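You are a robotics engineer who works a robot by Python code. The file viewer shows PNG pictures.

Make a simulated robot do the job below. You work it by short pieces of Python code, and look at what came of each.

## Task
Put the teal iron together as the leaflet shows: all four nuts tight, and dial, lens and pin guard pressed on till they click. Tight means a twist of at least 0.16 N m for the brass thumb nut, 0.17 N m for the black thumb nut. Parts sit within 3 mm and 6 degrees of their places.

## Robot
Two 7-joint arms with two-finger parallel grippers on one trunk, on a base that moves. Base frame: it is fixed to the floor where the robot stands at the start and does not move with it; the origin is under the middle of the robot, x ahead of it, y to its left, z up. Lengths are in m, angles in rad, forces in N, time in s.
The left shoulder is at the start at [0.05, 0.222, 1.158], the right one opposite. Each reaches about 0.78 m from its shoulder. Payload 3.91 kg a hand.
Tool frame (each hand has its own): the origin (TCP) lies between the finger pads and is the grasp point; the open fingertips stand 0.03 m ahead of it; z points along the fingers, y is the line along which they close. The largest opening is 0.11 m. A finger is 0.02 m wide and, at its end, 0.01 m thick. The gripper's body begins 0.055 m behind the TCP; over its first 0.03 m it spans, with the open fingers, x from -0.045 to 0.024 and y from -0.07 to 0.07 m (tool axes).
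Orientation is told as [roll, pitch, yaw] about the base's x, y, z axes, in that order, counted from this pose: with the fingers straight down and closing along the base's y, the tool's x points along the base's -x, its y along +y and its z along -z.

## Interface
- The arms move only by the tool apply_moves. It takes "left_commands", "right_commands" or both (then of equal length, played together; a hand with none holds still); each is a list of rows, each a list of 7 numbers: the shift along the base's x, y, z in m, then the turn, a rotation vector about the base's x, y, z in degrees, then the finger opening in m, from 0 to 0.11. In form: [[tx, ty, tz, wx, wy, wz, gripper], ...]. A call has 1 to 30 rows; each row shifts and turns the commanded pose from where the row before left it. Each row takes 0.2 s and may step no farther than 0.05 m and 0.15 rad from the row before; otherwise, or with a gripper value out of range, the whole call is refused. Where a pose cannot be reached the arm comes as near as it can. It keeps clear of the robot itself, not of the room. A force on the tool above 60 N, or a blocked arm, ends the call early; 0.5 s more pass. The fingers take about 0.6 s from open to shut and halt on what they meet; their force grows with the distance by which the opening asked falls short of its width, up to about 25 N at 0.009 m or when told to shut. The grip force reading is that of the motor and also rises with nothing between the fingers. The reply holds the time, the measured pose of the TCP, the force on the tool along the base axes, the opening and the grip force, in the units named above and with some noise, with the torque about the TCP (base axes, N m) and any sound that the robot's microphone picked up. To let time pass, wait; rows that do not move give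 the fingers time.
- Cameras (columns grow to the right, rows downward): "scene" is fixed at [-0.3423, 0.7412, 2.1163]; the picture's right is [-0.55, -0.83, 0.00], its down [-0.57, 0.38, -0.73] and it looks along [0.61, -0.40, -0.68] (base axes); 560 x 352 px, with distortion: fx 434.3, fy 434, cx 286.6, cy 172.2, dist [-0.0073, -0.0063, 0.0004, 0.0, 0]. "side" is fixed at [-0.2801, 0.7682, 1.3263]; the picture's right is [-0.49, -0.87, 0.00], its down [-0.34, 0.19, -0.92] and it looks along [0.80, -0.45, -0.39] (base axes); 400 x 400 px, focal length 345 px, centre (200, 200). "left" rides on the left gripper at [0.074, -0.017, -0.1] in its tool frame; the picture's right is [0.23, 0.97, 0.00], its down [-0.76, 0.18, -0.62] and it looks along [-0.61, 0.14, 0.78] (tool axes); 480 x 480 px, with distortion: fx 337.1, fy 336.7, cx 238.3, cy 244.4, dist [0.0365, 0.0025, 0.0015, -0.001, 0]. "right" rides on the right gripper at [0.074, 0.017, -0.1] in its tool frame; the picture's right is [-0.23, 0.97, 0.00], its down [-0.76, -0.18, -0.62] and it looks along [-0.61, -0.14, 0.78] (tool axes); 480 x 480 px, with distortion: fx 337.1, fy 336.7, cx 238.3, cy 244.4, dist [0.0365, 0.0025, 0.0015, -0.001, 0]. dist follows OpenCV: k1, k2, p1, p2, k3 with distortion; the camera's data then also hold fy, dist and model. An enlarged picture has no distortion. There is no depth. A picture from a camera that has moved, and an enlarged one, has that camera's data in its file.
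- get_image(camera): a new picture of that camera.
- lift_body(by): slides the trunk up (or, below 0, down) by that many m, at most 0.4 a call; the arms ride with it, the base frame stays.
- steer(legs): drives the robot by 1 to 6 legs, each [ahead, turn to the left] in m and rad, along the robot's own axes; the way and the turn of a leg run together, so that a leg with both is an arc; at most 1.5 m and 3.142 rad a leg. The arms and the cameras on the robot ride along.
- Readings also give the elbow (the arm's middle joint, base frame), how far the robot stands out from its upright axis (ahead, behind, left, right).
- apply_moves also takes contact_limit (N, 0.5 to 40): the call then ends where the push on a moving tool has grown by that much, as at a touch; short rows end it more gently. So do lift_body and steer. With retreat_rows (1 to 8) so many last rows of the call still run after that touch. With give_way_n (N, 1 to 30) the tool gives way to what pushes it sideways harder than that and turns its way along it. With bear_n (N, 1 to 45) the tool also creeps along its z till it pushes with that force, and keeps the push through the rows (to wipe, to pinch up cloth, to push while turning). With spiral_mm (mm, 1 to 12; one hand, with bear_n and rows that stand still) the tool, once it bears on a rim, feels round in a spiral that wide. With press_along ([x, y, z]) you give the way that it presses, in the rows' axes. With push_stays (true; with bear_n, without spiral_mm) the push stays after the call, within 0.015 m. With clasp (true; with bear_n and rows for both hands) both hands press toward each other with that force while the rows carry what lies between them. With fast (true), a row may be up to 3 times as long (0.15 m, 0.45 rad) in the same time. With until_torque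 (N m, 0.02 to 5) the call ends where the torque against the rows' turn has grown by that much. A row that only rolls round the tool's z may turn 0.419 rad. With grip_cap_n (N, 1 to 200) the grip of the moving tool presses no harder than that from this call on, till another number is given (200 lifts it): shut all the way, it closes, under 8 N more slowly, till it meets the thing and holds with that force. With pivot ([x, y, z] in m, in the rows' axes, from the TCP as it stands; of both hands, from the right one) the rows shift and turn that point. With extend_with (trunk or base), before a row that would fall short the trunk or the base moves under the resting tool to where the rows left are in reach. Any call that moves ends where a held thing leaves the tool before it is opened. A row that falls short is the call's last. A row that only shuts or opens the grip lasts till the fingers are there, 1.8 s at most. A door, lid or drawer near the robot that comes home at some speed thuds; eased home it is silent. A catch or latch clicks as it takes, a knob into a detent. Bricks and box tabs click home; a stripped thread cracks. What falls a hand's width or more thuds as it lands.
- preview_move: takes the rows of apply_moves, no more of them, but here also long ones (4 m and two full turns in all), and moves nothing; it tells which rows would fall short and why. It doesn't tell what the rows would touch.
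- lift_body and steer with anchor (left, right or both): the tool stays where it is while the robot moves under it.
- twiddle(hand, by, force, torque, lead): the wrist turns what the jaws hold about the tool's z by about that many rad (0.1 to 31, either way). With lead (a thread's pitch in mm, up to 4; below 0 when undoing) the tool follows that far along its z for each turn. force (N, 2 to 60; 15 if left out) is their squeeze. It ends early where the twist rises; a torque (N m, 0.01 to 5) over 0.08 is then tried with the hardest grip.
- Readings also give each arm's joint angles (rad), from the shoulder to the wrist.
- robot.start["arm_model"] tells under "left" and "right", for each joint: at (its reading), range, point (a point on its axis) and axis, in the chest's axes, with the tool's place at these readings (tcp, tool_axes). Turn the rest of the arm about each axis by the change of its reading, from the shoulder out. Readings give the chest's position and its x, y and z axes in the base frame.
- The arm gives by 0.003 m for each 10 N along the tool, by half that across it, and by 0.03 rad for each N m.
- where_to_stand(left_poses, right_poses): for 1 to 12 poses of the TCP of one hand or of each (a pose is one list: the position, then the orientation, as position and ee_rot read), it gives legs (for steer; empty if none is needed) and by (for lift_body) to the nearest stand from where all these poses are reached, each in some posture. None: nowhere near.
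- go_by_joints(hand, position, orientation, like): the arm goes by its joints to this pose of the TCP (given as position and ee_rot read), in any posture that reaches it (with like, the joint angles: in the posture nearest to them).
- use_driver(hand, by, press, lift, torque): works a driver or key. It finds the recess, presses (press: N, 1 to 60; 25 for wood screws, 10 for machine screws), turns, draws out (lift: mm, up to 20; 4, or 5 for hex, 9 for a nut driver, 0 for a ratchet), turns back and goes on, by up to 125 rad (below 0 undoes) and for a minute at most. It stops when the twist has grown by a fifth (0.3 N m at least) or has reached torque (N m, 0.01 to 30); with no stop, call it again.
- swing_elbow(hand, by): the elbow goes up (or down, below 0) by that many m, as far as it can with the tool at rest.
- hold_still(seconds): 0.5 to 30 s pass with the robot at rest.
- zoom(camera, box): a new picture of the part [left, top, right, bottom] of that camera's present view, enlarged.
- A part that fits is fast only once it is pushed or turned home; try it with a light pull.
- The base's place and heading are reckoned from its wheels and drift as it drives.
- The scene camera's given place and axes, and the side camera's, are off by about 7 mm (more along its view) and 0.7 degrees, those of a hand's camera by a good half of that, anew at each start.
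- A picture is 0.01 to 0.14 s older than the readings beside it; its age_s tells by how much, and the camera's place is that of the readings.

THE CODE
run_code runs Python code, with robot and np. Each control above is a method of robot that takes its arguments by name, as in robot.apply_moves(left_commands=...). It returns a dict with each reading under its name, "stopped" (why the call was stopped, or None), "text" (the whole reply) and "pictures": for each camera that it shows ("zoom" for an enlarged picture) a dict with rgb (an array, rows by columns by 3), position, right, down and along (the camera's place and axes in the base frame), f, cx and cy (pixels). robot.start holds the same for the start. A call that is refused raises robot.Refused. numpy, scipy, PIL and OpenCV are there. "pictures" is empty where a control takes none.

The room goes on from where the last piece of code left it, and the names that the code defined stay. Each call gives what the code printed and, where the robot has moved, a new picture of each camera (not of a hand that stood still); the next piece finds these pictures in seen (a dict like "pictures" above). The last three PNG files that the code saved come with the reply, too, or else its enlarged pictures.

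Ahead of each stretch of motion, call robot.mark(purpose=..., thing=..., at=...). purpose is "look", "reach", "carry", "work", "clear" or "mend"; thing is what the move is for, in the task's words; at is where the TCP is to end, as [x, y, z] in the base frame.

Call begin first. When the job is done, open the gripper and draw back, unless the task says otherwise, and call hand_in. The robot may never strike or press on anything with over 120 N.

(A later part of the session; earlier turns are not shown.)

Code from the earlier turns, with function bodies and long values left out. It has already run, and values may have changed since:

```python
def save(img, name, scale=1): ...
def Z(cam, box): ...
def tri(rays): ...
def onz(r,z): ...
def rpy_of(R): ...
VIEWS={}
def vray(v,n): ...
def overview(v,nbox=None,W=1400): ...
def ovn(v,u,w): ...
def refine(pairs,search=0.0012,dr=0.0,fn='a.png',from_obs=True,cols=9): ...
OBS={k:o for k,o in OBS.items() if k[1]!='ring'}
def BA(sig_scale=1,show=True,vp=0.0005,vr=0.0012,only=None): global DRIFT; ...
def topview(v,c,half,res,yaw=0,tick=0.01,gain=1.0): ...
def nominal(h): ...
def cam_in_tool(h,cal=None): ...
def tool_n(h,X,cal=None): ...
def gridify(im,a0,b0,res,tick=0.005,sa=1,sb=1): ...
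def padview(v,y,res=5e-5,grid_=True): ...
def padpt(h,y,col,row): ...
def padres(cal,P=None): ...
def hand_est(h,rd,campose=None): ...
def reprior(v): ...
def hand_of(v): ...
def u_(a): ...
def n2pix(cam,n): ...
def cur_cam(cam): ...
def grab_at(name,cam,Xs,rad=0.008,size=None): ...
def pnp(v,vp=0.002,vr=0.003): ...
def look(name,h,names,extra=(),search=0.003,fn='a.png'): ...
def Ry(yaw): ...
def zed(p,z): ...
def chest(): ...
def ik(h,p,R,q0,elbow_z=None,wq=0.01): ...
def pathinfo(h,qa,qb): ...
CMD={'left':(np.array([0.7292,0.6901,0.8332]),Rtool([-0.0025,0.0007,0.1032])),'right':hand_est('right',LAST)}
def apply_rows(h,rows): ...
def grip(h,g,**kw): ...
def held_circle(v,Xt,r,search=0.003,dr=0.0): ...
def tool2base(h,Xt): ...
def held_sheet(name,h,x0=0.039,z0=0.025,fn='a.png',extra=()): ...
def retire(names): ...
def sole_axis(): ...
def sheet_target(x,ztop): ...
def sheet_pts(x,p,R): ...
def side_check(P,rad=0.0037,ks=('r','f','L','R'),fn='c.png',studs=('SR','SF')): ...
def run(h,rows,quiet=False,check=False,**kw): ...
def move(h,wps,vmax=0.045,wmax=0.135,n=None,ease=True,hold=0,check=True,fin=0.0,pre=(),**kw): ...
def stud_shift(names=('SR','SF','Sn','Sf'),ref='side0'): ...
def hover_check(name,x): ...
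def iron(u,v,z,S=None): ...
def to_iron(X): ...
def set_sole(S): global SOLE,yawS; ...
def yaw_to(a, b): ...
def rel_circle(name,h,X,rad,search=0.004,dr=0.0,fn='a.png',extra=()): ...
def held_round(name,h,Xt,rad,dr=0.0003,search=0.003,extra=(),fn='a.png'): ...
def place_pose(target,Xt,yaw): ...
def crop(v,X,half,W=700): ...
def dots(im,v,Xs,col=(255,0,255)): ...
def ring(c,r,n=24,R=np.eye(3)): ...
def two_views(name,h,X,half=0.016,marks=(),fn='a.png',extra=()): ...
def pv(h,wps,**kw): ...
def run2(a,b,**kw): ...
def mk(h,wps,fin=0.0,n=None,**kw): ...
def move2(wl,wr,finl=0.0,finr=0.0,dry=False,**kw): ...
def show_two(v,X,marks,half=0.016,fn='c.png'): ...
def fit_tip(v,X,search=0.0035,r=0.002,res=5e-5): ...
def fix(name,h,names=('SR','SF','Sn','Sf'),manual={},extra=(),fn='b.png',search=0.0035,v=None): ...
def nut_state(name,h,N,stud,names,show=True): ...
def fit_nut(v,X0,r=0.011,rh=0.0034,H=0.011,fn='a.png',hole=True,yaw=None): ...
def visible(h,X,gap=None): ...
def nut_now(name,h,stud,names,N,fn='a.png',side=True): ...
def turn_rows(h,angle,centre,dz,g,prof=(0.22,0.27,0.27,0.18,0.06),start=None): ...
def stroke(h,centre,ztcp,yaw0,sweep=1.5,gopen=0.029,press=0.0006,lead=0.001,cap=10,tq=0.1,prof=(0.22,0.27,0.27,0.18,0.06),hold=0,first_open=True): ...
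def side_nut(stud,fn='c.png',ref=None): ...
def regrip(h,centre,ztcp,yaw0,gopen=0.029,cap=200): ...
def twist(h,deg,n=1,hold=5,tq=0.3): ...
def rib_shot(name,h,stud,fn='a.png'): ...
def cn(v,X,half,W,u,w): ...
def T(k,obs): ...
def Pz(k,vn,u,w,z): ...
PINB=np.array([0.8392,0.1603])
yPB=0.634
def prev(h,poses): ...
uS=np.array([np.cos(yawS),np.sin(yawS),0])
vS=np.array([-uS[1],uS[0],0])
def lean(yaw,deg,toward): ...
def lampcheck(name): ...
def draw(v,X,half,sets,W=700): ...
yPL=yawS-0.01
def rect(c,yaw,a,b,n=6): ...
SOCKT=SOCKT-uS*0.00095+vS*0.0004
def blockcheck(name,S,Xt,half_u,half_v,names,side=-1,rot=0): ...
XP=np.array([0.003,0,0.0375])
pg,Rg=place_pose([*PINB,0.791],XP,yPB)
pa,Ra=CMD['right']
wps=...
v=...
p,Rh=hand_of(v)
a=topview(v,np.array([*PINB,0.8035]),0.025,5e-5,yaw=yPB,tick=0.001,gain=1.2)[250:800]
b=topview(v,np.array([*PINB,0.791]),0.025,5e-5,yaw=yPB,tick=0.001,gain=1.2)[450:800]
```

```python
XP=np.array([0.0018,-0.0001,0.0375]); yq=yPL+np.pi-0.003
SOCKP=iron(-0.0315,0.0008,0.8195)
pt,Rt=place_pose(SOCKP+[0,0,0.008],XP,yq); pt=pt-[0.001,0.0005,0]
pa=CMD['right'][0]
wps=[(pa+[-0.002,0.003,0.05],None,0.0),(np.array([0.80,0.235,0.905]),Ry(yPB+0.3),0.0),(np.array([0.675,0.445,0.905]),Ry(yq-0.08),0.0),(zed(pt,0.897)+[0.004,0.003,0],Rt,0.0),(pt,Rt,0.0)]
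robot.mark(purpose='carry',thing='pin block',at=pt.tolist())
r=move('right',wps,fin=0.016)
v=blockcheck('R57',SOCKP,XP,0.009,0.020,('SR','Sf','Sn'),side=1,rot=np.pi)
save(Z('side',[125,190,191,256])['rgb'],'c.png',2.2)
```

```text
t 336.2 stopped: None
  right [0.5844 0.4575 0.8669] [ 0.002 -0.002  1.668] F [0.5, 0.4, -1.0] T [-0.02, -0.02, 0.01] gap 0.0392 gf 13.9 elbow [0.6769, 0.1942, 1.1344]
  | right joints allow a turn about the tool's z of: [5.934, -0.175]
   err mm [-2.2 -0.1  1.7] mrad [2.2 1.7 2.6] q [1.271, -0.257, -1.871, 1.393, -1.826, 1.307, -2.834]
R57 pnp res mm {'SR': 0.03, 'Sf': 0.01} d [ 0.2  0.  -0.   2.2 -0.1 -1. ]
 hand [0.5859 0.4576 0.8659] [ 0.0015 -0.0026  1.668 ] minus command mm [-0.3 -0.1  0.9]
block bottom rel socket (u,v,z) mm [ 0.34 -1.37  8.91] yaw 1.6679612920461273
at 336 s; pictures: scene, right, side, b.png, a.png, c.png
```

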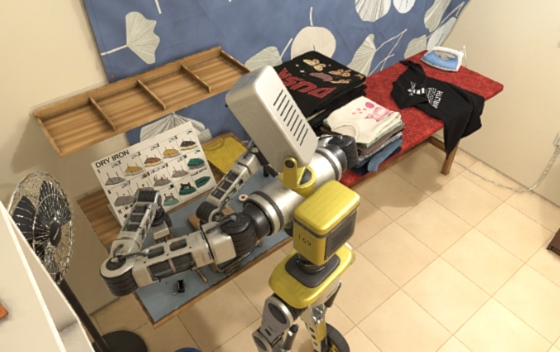

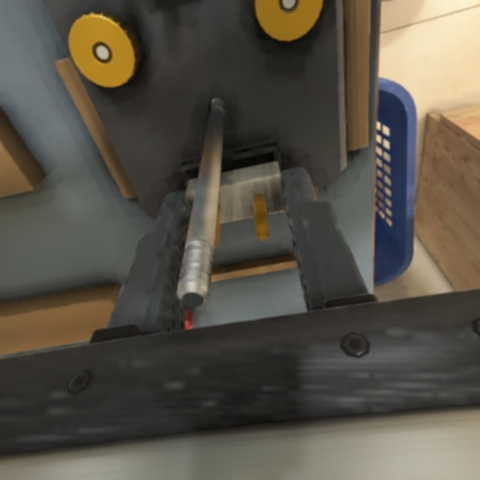

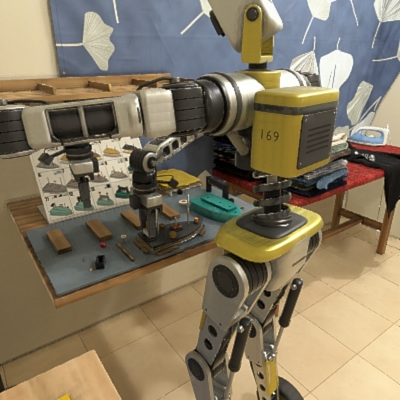

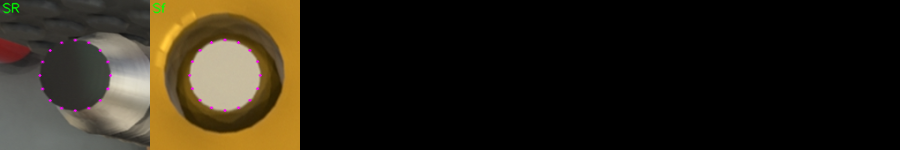

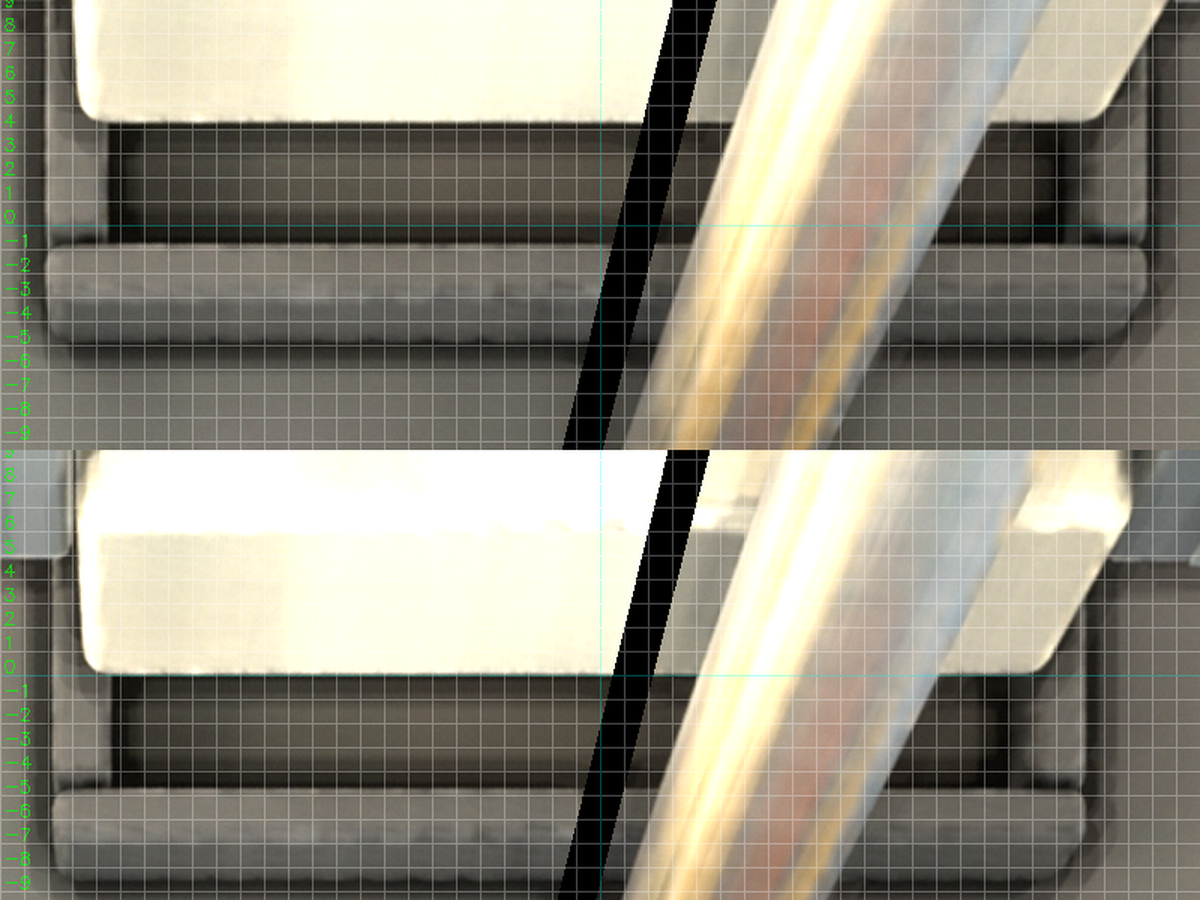

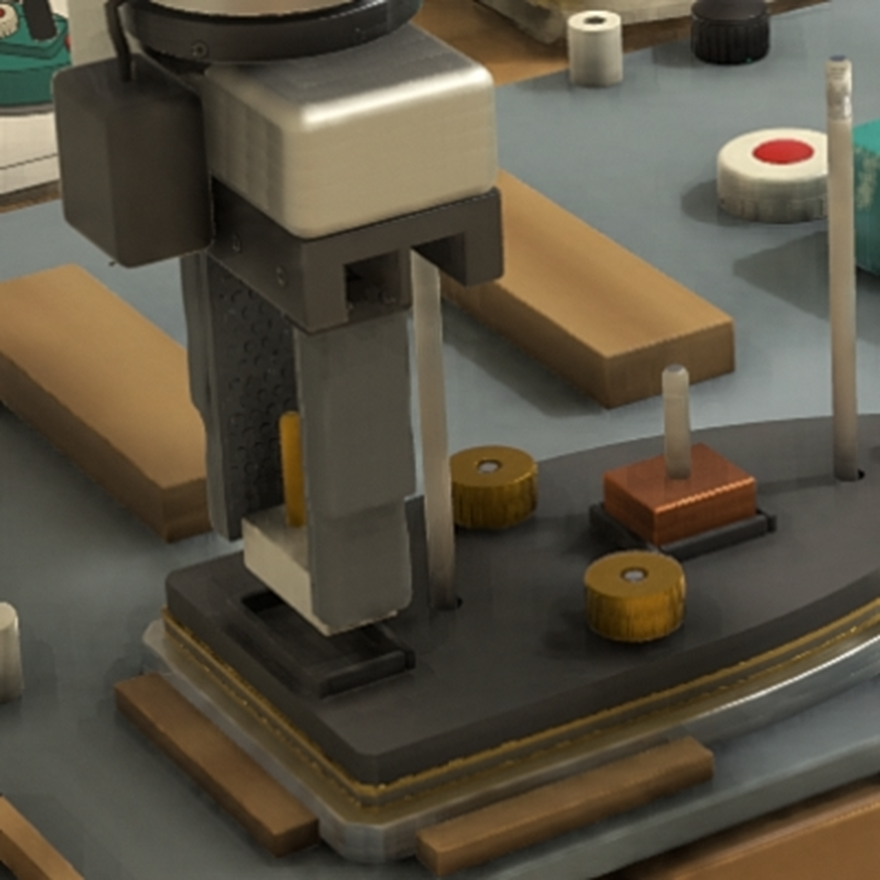

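```python
SOCKP=SOCKP+uS*0.00012-vS*0.00015
d=-uS*0.0002+vS*0.0009
r=run('right',[list(d+[0,0,-0.004])+[0,0,0,0.0],[0,0,-0.003,0,0,0,0.0],[0,0,-0.002,0,0,0,0.0],[0,0,-0.002,0,0,0,0.0],[0,0,-0.0015,0,0,0,0.0]],contact_limit=3)
v=blockcheck('R58',SOCKP,XP,0.009,0.020,('SR','Sf'),side=1,rot=np.pi)
```

```text
t 337.7 stopped: stopped in row 5 (right hand): the force on the tool changed by as much as was asked; the commanded pose now lies on the row's line, as far along as the tool got
  right [0.587  0.4596 0.857 ] [ 0.002 -0.002  1.668] F [-0.1, -0.3, 0.0] T [0.03, -0.01, 0.07] gap 0.0392 gf 13.5 elbow [0.6733, 0.1945, 1.131]
  | right joints allow a turn about the tool's z of: [6.109, -0.175]
  | stopped in row 5 (right hand): the force on the tool changed by as much as was asked; the commanded pose now lies on the row's line, as far along as the tool got
   err mm [-0.3  1.5  0. ] mrad [3.1 1.8 2.7] q [1.255, -0.262, -1.883, 1.363, -1.833, 1.29, -2.852]
R58 pnp res mm {'SR': 0.02, 'Sf': 0.0} d [-0.  -0.  -0.1  2.  -0.3 -0.4]
 hand [0.5885 0.459  0.857 ] [ 0.0016 -0.0029  1.6677] minus command mm [ 1.4  1.  -0.4]
block bottom rel socket (u,v,z) mm [-0.91  1.46  0.04] yaw 1.6677196931051705
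at 338 s; pictures: scene, right, side, b.png, a.png
```

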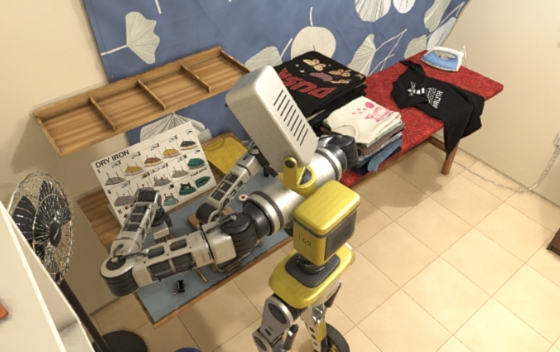

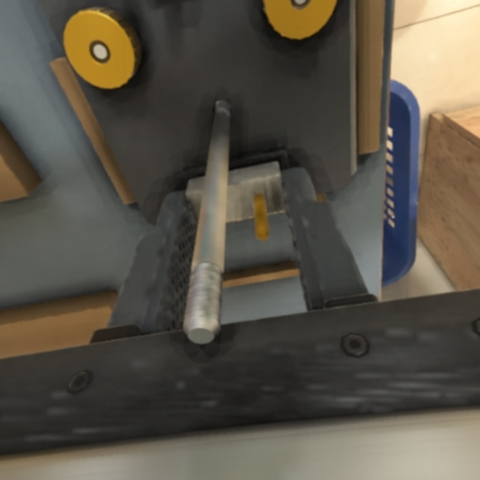

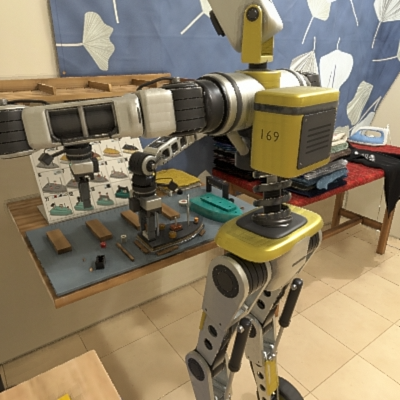

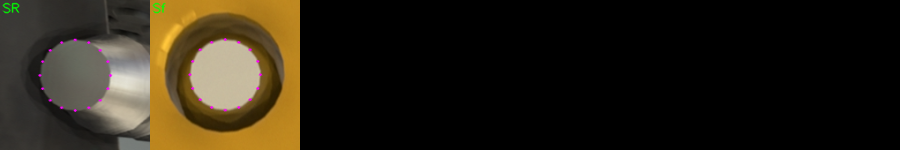

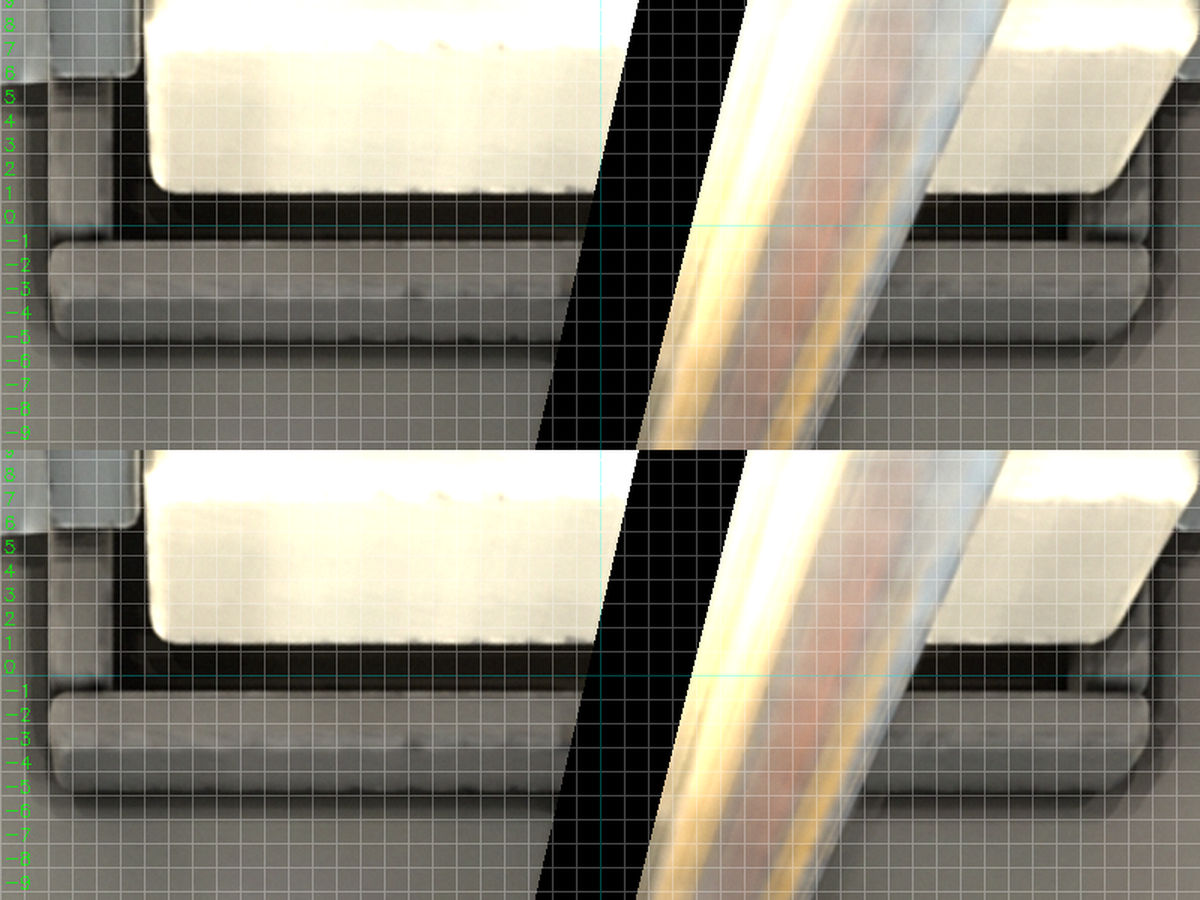

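```python
d1=uS*0.0004-vS*0.0006; d2=uS*0.0004-vS*0.0006
r=run('right',[list(d1+[0,0,-0.0007])+[0,0,0,0.0],list(d2+[0,0,-0.0004])+[0,0,0,0.0],[0,0,-0.0012,0,0,0,0.0],[0,0,-0.0015,0,0,0,0.0]],contact_limit=6)
v=blockcheck('R59',SOCKP,XP,0.009,0.020,('SR','Sf'),side=1,rot=np.pi)
```

```text
t 338.8 stopped: None
  right [0.5859 0.458  0.8536] [ 0.002 -0.002  1.668] F [0.6, -0.1, -0.8] T [0.02, -0.03, -0.01] gap 0.0392 gf 13.5 elbow [0.6718, 0.1948, 1.1305]
  | right joints allow a turn about the tool's z of: [5.934, -0.175]
   err mm [-0.8  0.4 -0. ] mrad [1.8 2.5 3.1] q [1.248, -0.26, -1.892, 1.367, -1.838, 1.285, -2.847]
R59 pnp res mm {'SR': 0.03, 'Sf': 0.01} d [ 0.1  0.1 -0.1  1.8 -0.1 -0.8]
 hand [0.5868 0.4575 0.8532] [ 0.0024 -0.0023  1.6681] minus command mm [ 0.9  0.4 -0.4]
block bottom rel socket (u,v,z) mm [ 0.49 -0.39 -3.8 ] yaw 1.6681227413196797
at 339 s; pictures: scene, right, side, b.png, a.png
```

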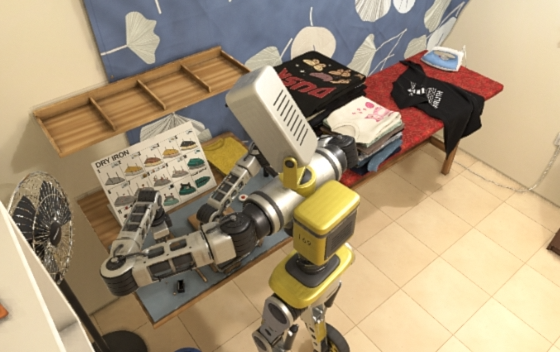

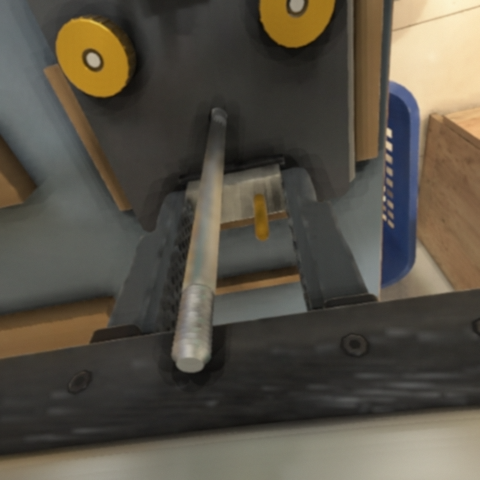

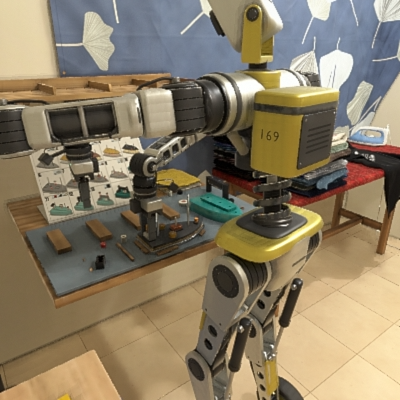

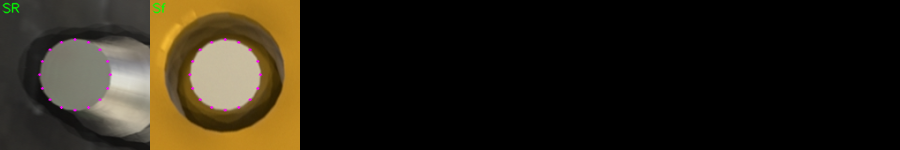

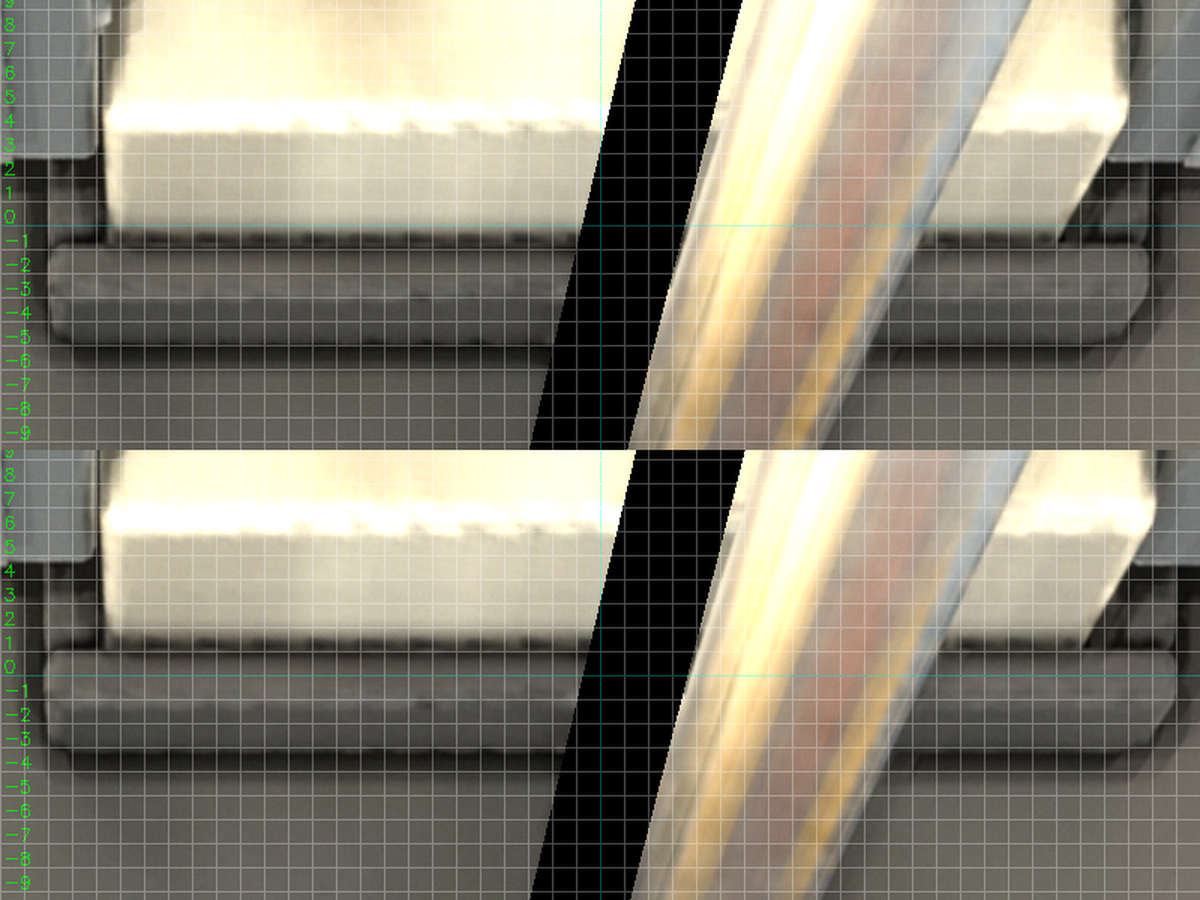

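```python
robot.mark(purpose='clear',thing='pin block',at=CMD['right'][0].tolist())
r=run('right',[[0,0,0,0,0,0,0.05]])
v=fix('R60','right',names=('SR','Sf'),extra=[SOCKP+uS*a*0.008+vS*b*0.014+[0,0,0.012] for a in (-1,1) for b in (-1,1)],fn='b.png')
save(draw(v,zed(SOCKP,0.832),0.032,[rect(zed(SOCKP,0.8148+0.0125),yPL,0.018,0.040),[q for s in (-1,1) for q in ring(zed(SOCKP+vS*s*0.0095,0.8148+0.040),0.0016,12)],rect(zed(SOCKP,0.8195),yPL,0.019,0.041)],W=900),'a.png')
save(overview(VIEWS['R3']),'b.png'); save(overview(VIEWS['side0']),'c.png')
```

```text
t 339.4 stopped: None
  right [0.5855 0.4581 0.8535] [-0.006  0.003  1.666] F [-0.1, -0.4, -0.1] T [0.01, 0.02, 0.0] gap 0.0503 gf 0.0 elbow [0.6744, 0.1994, 1.1275]
  | right joints allow a turn about the tool's z of: [5.934, -0.175]
   err mm [-1.   0.8  0.1] mrad [-2.3 -6.2  1.5] q [1.25, -0.267, -1.895, 1.363, -1.841, 1.29, -2.841]
R60 pnp res mm {'SR': 0.03, 'Sf': 0.02} d [ 0.2  0.2 -0.1  1.8  0.1 -0.8]
 hand [0.5865 0.4576 0.8531] [-0.0056  0.0028  1.6669] minus command mm [ 0.5  0.5 -0.5]
at 339 s; pictures: scene, right, side, a.png, b.png, c.png
```

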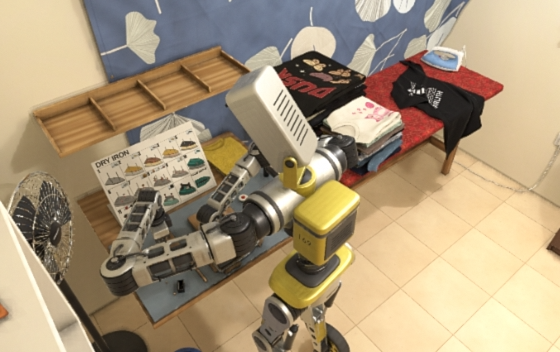

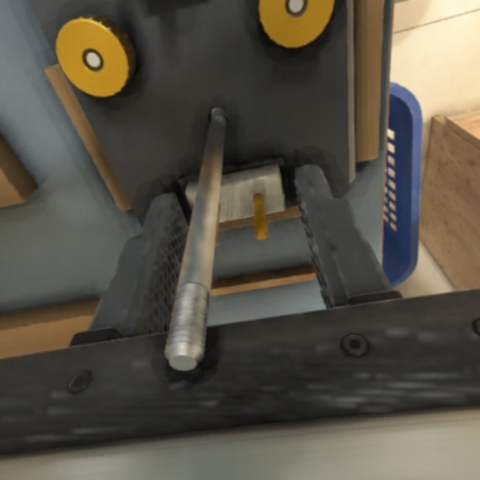

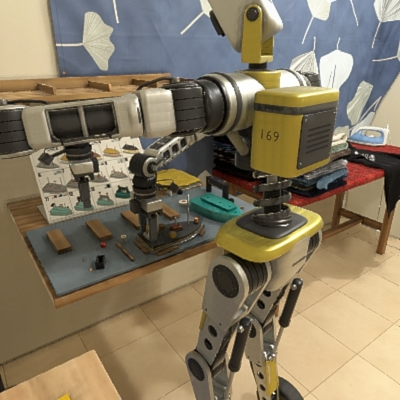

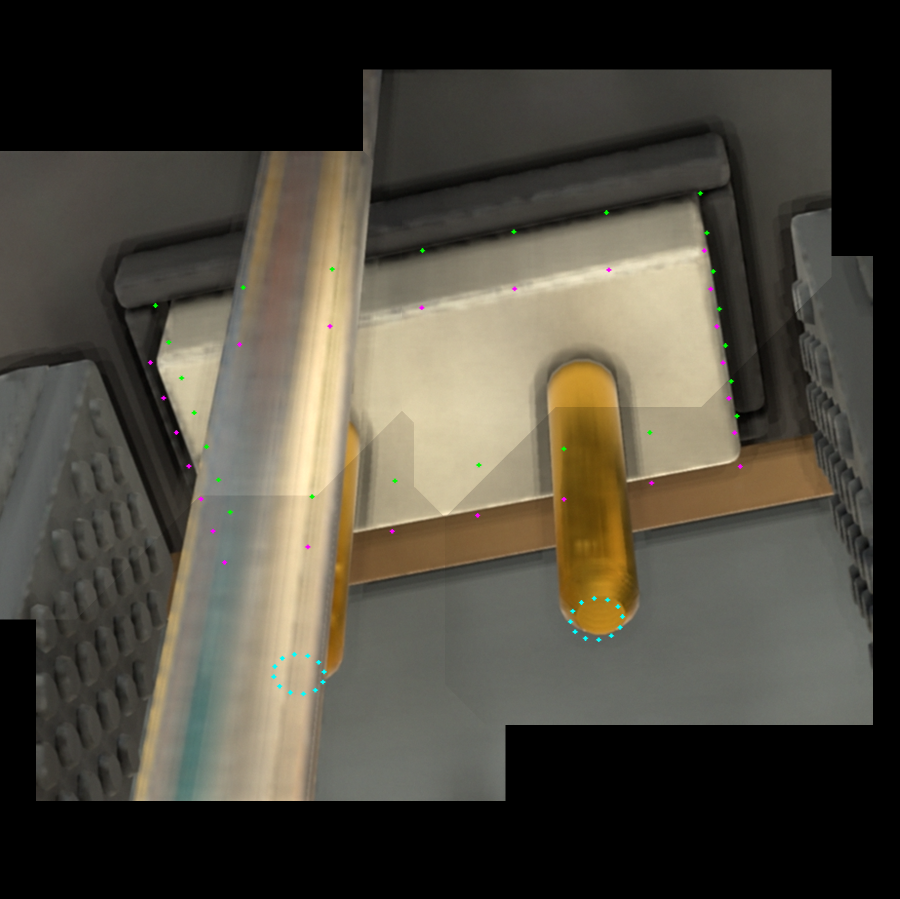

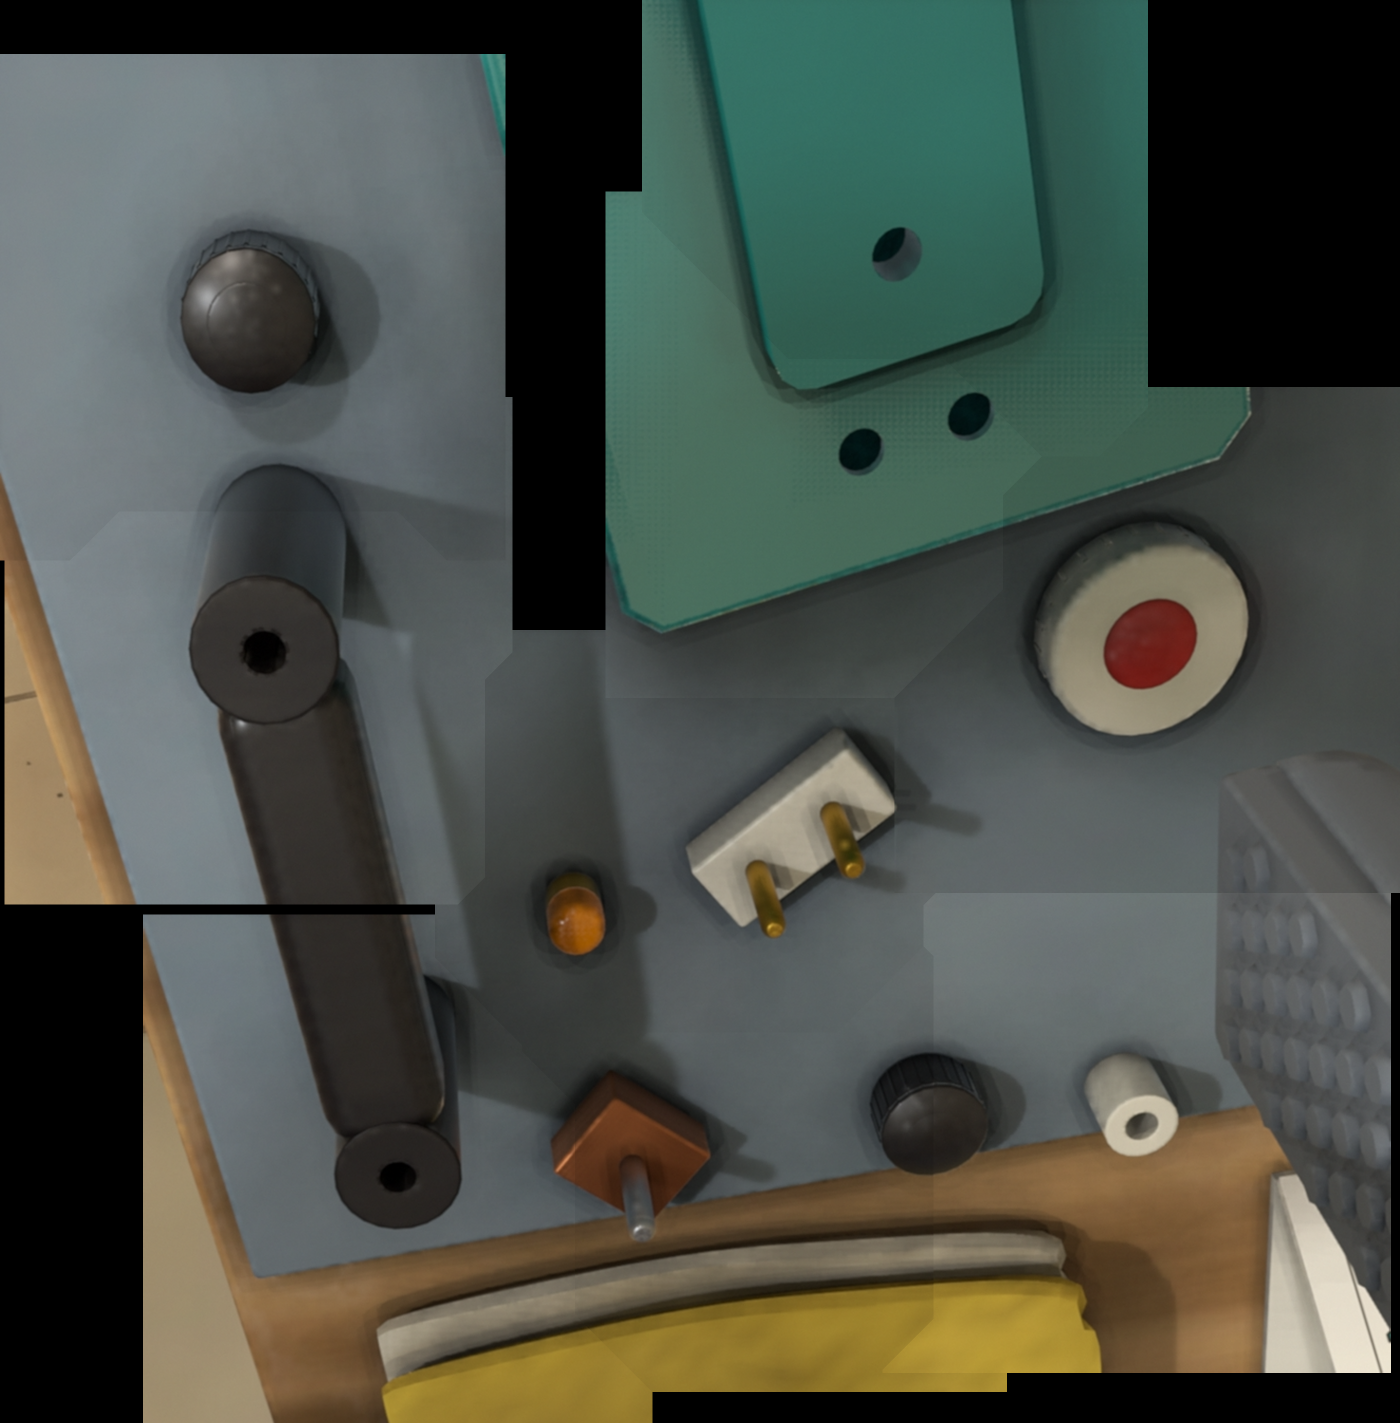

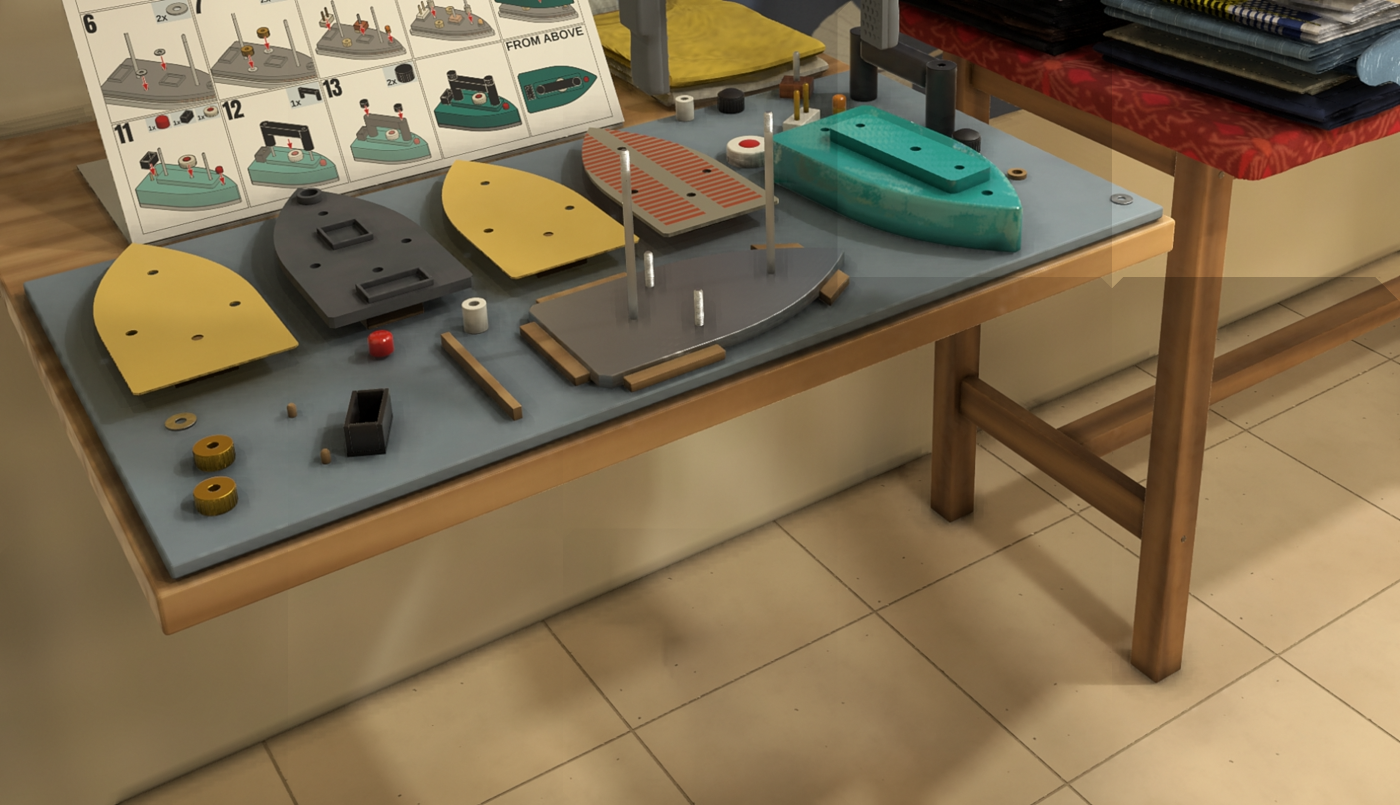

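```python
vR=VIEWS['R3']; vS0=VIEWS['side0']
C1,e=tri([vray(vR,ovn(vR,1285,1176)),vray(vS0,ovn(vS0,622,121))]); print('leaflet low right corner',C1,e)
C0=onz(vray(vS0,ovn(vS0,133,243)),C1[2]); print('low left',C0)
w=(C0-C1)/np.linalg.norm(C0-C1)
o,dr=vray(vS0,ovn(vS0,588,0)); t=((C1-o)@w)/(dr@w); C2=o+t*dr; print('up the right edge',C2,'dir',(C2-C1)/np.linalg.norm(C2-C1))
LEAF=(C1,w,(C2-C1)/np.linalg.norm(C2-C1))
def leaf_clear(p,yaw,g=0.03):
    R=Ry(yaw); pts=[]
    for x,y,z in [(a,b,c) for a in(-0.024,0.024) for b in (-0.058,0.058) for c in(-0.055,-0.10)]+[(a,b,c) for a in (-0.046,) for b in(-0.025,0.025) for c in(-0.055,-0.10)]+[(0.074+a,0.017+b,-0.11+c) for a in(-.02,.02) for b in (-.02,.02) for c in(-.02,.02)]+[(a,b*(g/2+0.015),0.03) for a in(-.01,.01) for b in(-1,1)]:
        X=p+R@[x,y,z]-LEAF[0]; a=np.clip(X@LEAF[1],0,0.45); b=np.clip(X@LEAF[2],0,0.3); pts.append(np.linalg.norm(X-a*LEAF[1]-b*LEAF[2]))
    return min(pts)
for y in (0.6,0.3,0,-0.3,-0.6,-1.0): print(y,round(leaf_clear(np.array([0.9132,0.2375,0.832]),y),3))
v=VIEWS['L62']; refine([('L62','sp1')],search=0.003,fn='b.png'); print(onz(vray(v,OBS[('L62','sp1')]),0.8102))
save(topview(v,np.array([0.63,0.54,0.797]),0.05,1.2e-4,tick=0.01,gain=1.3),'a.png')
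```

```text
leaflet low right corner [0.9489 0.2828 0.7849] [np.float64(0.0006660791091786171), np.float64(0.0006660791091783819)]
low left [0.9101 0.6981 0.7849]
up the right edge [1.0028 0.2878 0.8844] dir [0.4759 0.0444 0.8784]
0.6 0.05
0.3 0.041
0 0.034
-0.3 0.031
-0.6 0.032
-1.0 0.03
[0.6456 0.5151 0.8102]
at 339 s; pictures: b.png, a.png
```

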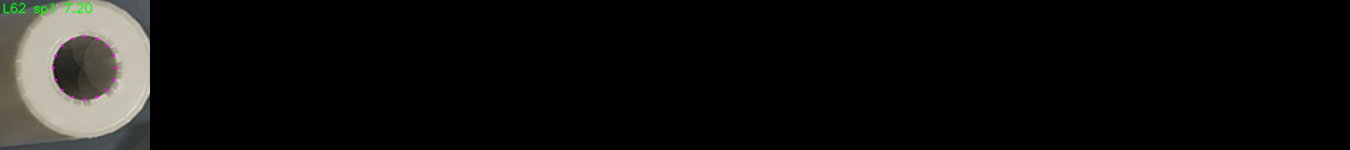

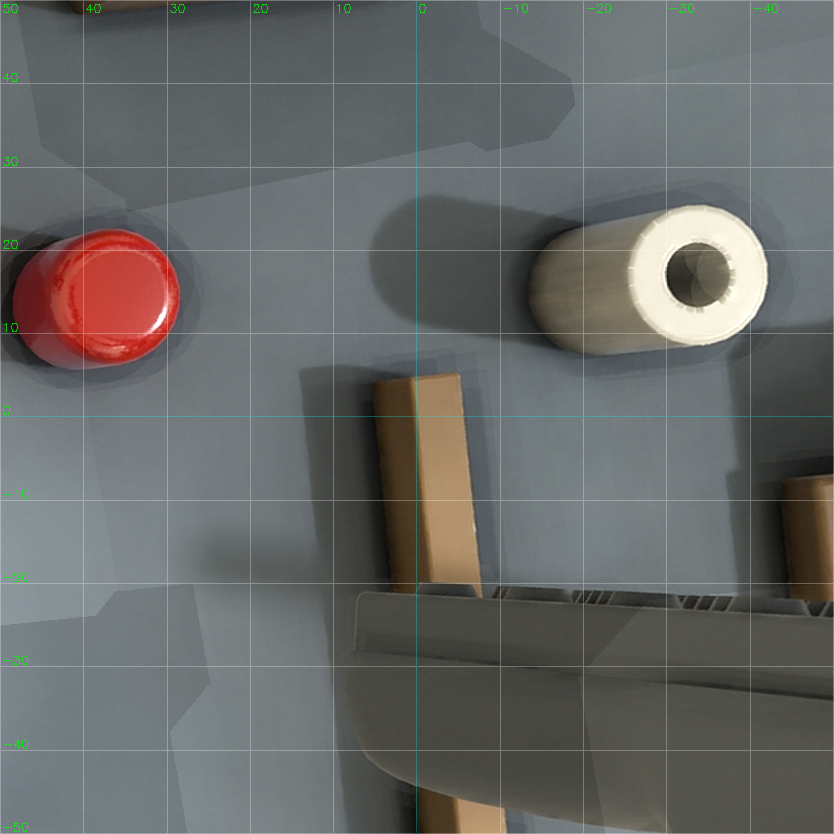

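```python
retire([]) if False else None
XS=np.array([0,0,0.040])
pgR,RgR=place_pose([0.9132,0.2375,0.791],XS,0.0)
pgL,RgL=place_pose([0.6450,0.5158,0.791],XS,-1.5)
pa=CMD['right'][0]
rr_=mk('right',[(pa+[0,0.002,0.045],None,0.05),(np.array([0.68,0.44,0.915]),Ry(1.35),0.045),(np.array([0.875,0.25,0.90]),Ry(0.15),0.03),(zed(pgR,0.868),RgR,0.028),(pgR,RgR,0.028)],fin=0.016)
rl_=mk('left',[(np.array([0.644,0.535,0.90]),Ry(-1.52),0.03),(pgL,RgL,0.03)],fin=0.016)
print(len(rr_),len(rl_))
rl_=[[0,0,0,0,0,0,0.04]]*(len(rr_)-len(rl_))+rl_
print(robot.preview_move(left_commands=rl_,right_commands=rr_)['text'])
pl,pr=CMD['left'][0].copy(),CMD['right'][0].copy()
for a,b in zip(rl_,rr_): pl+=a[:3]; pr+=b[:3]; print(np.round(pl,3),np.round(pr,3),round(np.linalg.norm((pl-pr)[:2]),3))
```

```text
19 8
every row is in reach
[0.635 0.615 0.972] [0.586 0.458 0.875] 0.164
[0.635 0.615 0.972] [0.592 0.458 0.904] 0.163
[0.635 0.615 0.972] [0.63  0.452 0.912] 0.163
[0.635 0.615 0.972] [0.672 0.443 0.915] 0.176
[0.635 0.615 0.972] [0.7   0.431 0.915] 0.195
[0.635 0.615 0.972] [0.724 0.414 0.915] 0.219
[0.635 0.615 0.972] [0.744 0.394 0.914] 0.247
[0.635 0.615 0.972] [0.763 0.371 0.913] 0.275
[0.635 0.615 0.972] [0.78  0.347 0.912] 0.305
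[0.635 0.615 0.972] [0.798 0.323 0.91 ] 0.335
[0.635 0.615 0.972] [0.816 0.299 0.908] 0.364
[0.637 0.597 0.962] [0.836 0.278 0.906] 0.376
[0.641 0.564 0.937] [0.858 0.26  0.903] 0.373
[0.644 0.538 0.905] [0.886 0.246 0.896] 0.379
[0.645 0.521 0.867] [0.913 0.238 0.868] 0.39
[0.645 0.516 0.847] [0.913 0.238 0.847] 0.386
[0.645 0.516 0.838] [0.913 0.238 0.838] 0.386
[0.645 0.516 0.833] [0.913 0.238 0.833] 0.386
[0.645 0.516 0.831] [0.913 0.238 0.831] 0.386
at 339 s; pictures: scene, side
```

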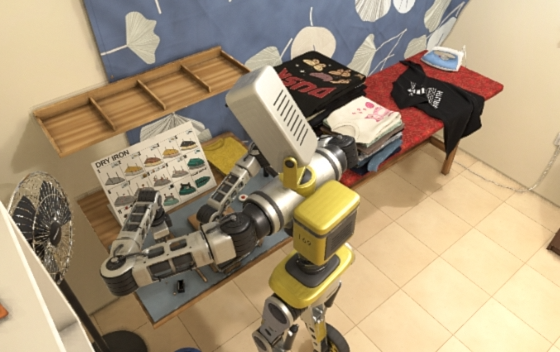

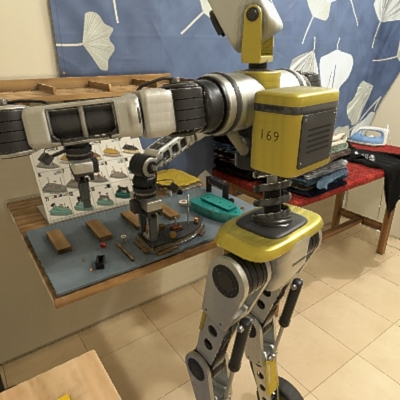

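```python
robot.mark(purpose='reach',thing='spacers',at=pgR.tolist())
r=run2(rl_,rr_)
Xl,vl=rel_circle('L63','left',np.array([0.6450,0.5158,0.8102]),0.0036,fn='a.png')
Xr,vr=rel_circle('R61','right',np.array([0.9132,0.2375,0.8102]),0.0036,fn='b.png')
save(Z('side',[130,195,210,275])['rgb'],'c.png',2.2)
```

```text
t 343.5 stopped: None
  left [0.6438 0.5153 0.8318] [-0.001  0.005 -1.506] F [-0.3, 0.3, 0.6] T [-0.01, 0.01, -0.04] gap 0.0301 gf 0.0 elbow [0.4683, 0.7166, 1.1303]
  right [0.9127 0.2372 0.8287] [ 0.003  0.004 -0.002] F [0.0, -1.0, -0.7] T [0.0, -0.02, 0.03] gap 0.0276 gf 0.0 elbow [0.7199, 0.0531, 1.1251]
  | left joints allow a turn about the tool's z of: [2.443, -4.712]
  | right joints allow a turn about the tool's z of: [5.236, -0.698]
[1.14, 0.827, -1.742, 1.888, 1.114, -1.22, -0.583] [1.236, 0.255, -1.688, 0.805, -1.667, 1.203, -2.307]
diam 7.2 seen at [0.6448 0.5158 0.8102] in tool [0.0006 0.0011 0.0216]
diam 7.2 seen at [0.9132 0.2377 0.8102] in tool [-0.0008  0.0003  0.0191]
at 344 s; pictures: scene, right, left, side, a.png, b.png, c.png
```

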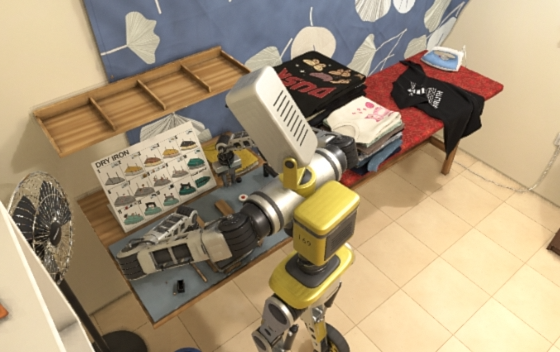

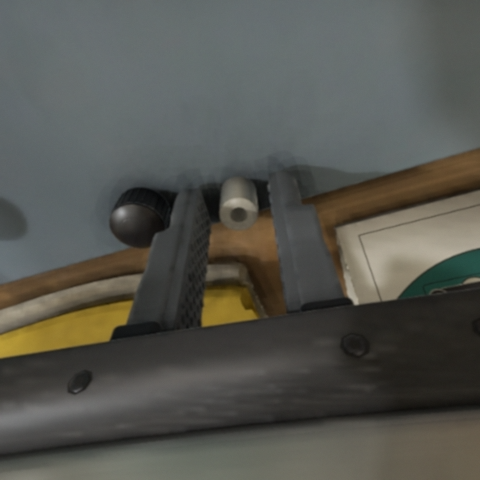

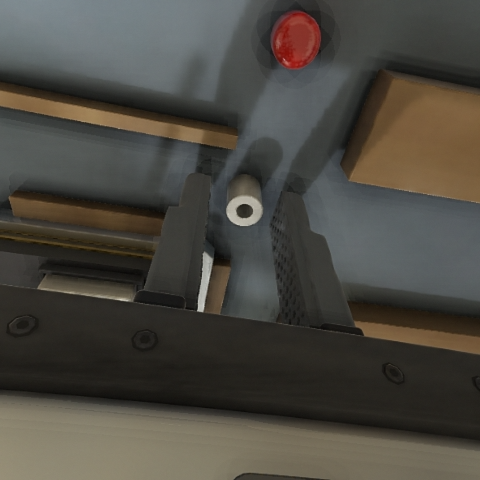

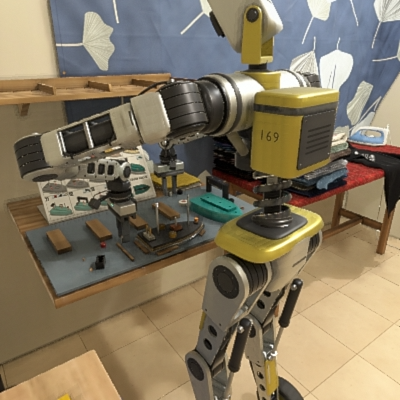

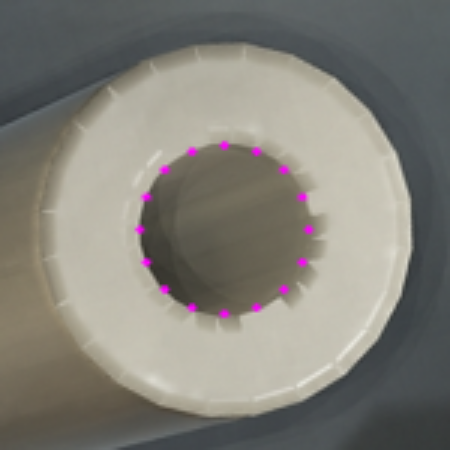

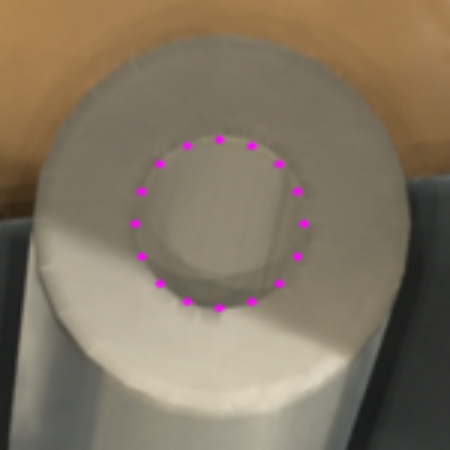

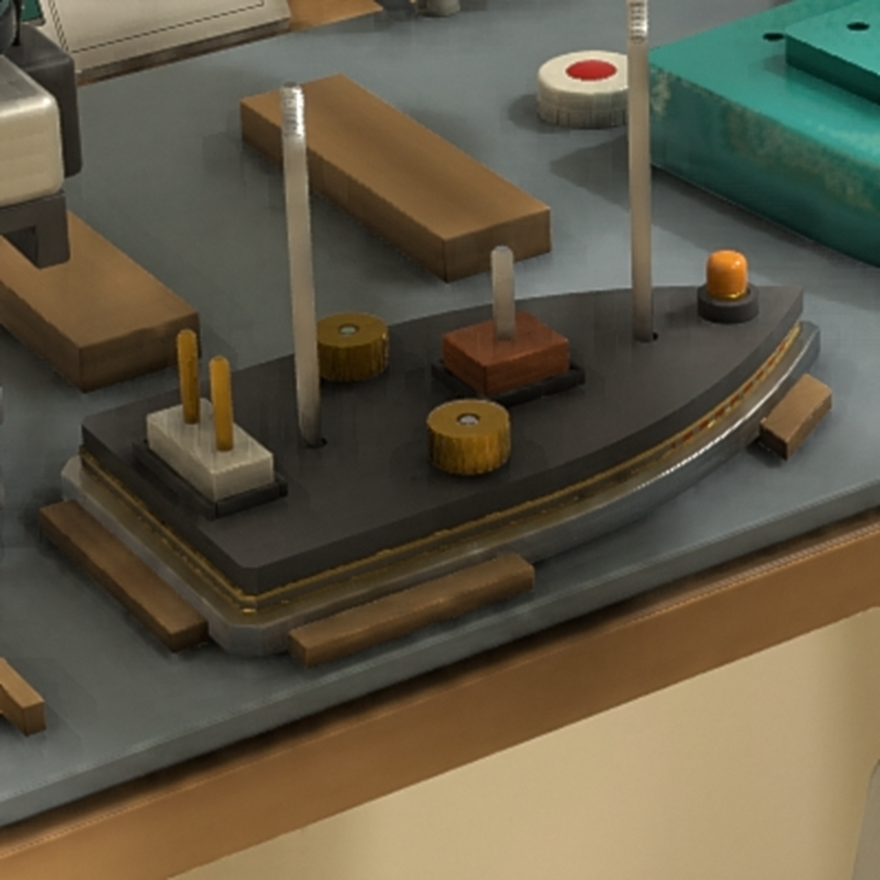

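```python
vlens=grab_at('L63b','left',[np.array([0.644,0.577,0.80]),np.array([0.645,0.5158,0.81])],rad=0.014)
r=run2([[0,0,0,0,0,0,0.0]],[[0,0,0,0,0,0,0.0]],grip_cap_n=12)
Xl,vl=rel_circle('L64','left',np.array([0.6445,0.5158,0.8102]),0.0036,fn='a.png')
Xr,vr=rel_circle('R62','right',np.array([0.9132,0.2375,0.8102]),0.0036,fn='b.png')
HL=(Xl-hand_of(vl)[0])@hand_of(vl)[1]; HR=(Xr-hand_of(vr)[0])@hand_of(vr)[1]
```

```text
t 344.9 stopped: None
  left [0.6437 0.5153 0.8318] [-0.001  0.005 -1.506] F [0.2, 0.0, 0.4] T [0.02, -0.01, 0.01] gap 0.0151 gf 12.3 elbow [0.4683, 0.7166, 1.1303]
  right [0.9126 0.2372 0.8287] [0.003 0.004 0.   ] F [-0.1, 0.5, 0.2] T [0.02, 0.02, 0.0] gap 0.0148 gf 13.0 elbow [0.72, 0.0535, 1.1232]
  | left joints allow a turn about the tool's z of: [2.443, -4.712]
  | right joints allow a turn about the tool's z of: [5.236, -0.698]
[1.14, 0.829, -1.742, 1.89, 1.114, -1.22, -0.583] [1.236, 0.255, -1.689, 0.806, -1.669, 1.203, -2.307]
diam 7.2 seen at [0.6438 0.5157 0.8102] in tool [0.0004 0.0003 0.0216]
diam 7.2 seen at [0.9136 0.2373 0.8102] in tool [-0.0013 -0.0001  0.0191]
at 345 s; pictures: scene, right, left, side, a.png, b.png
```

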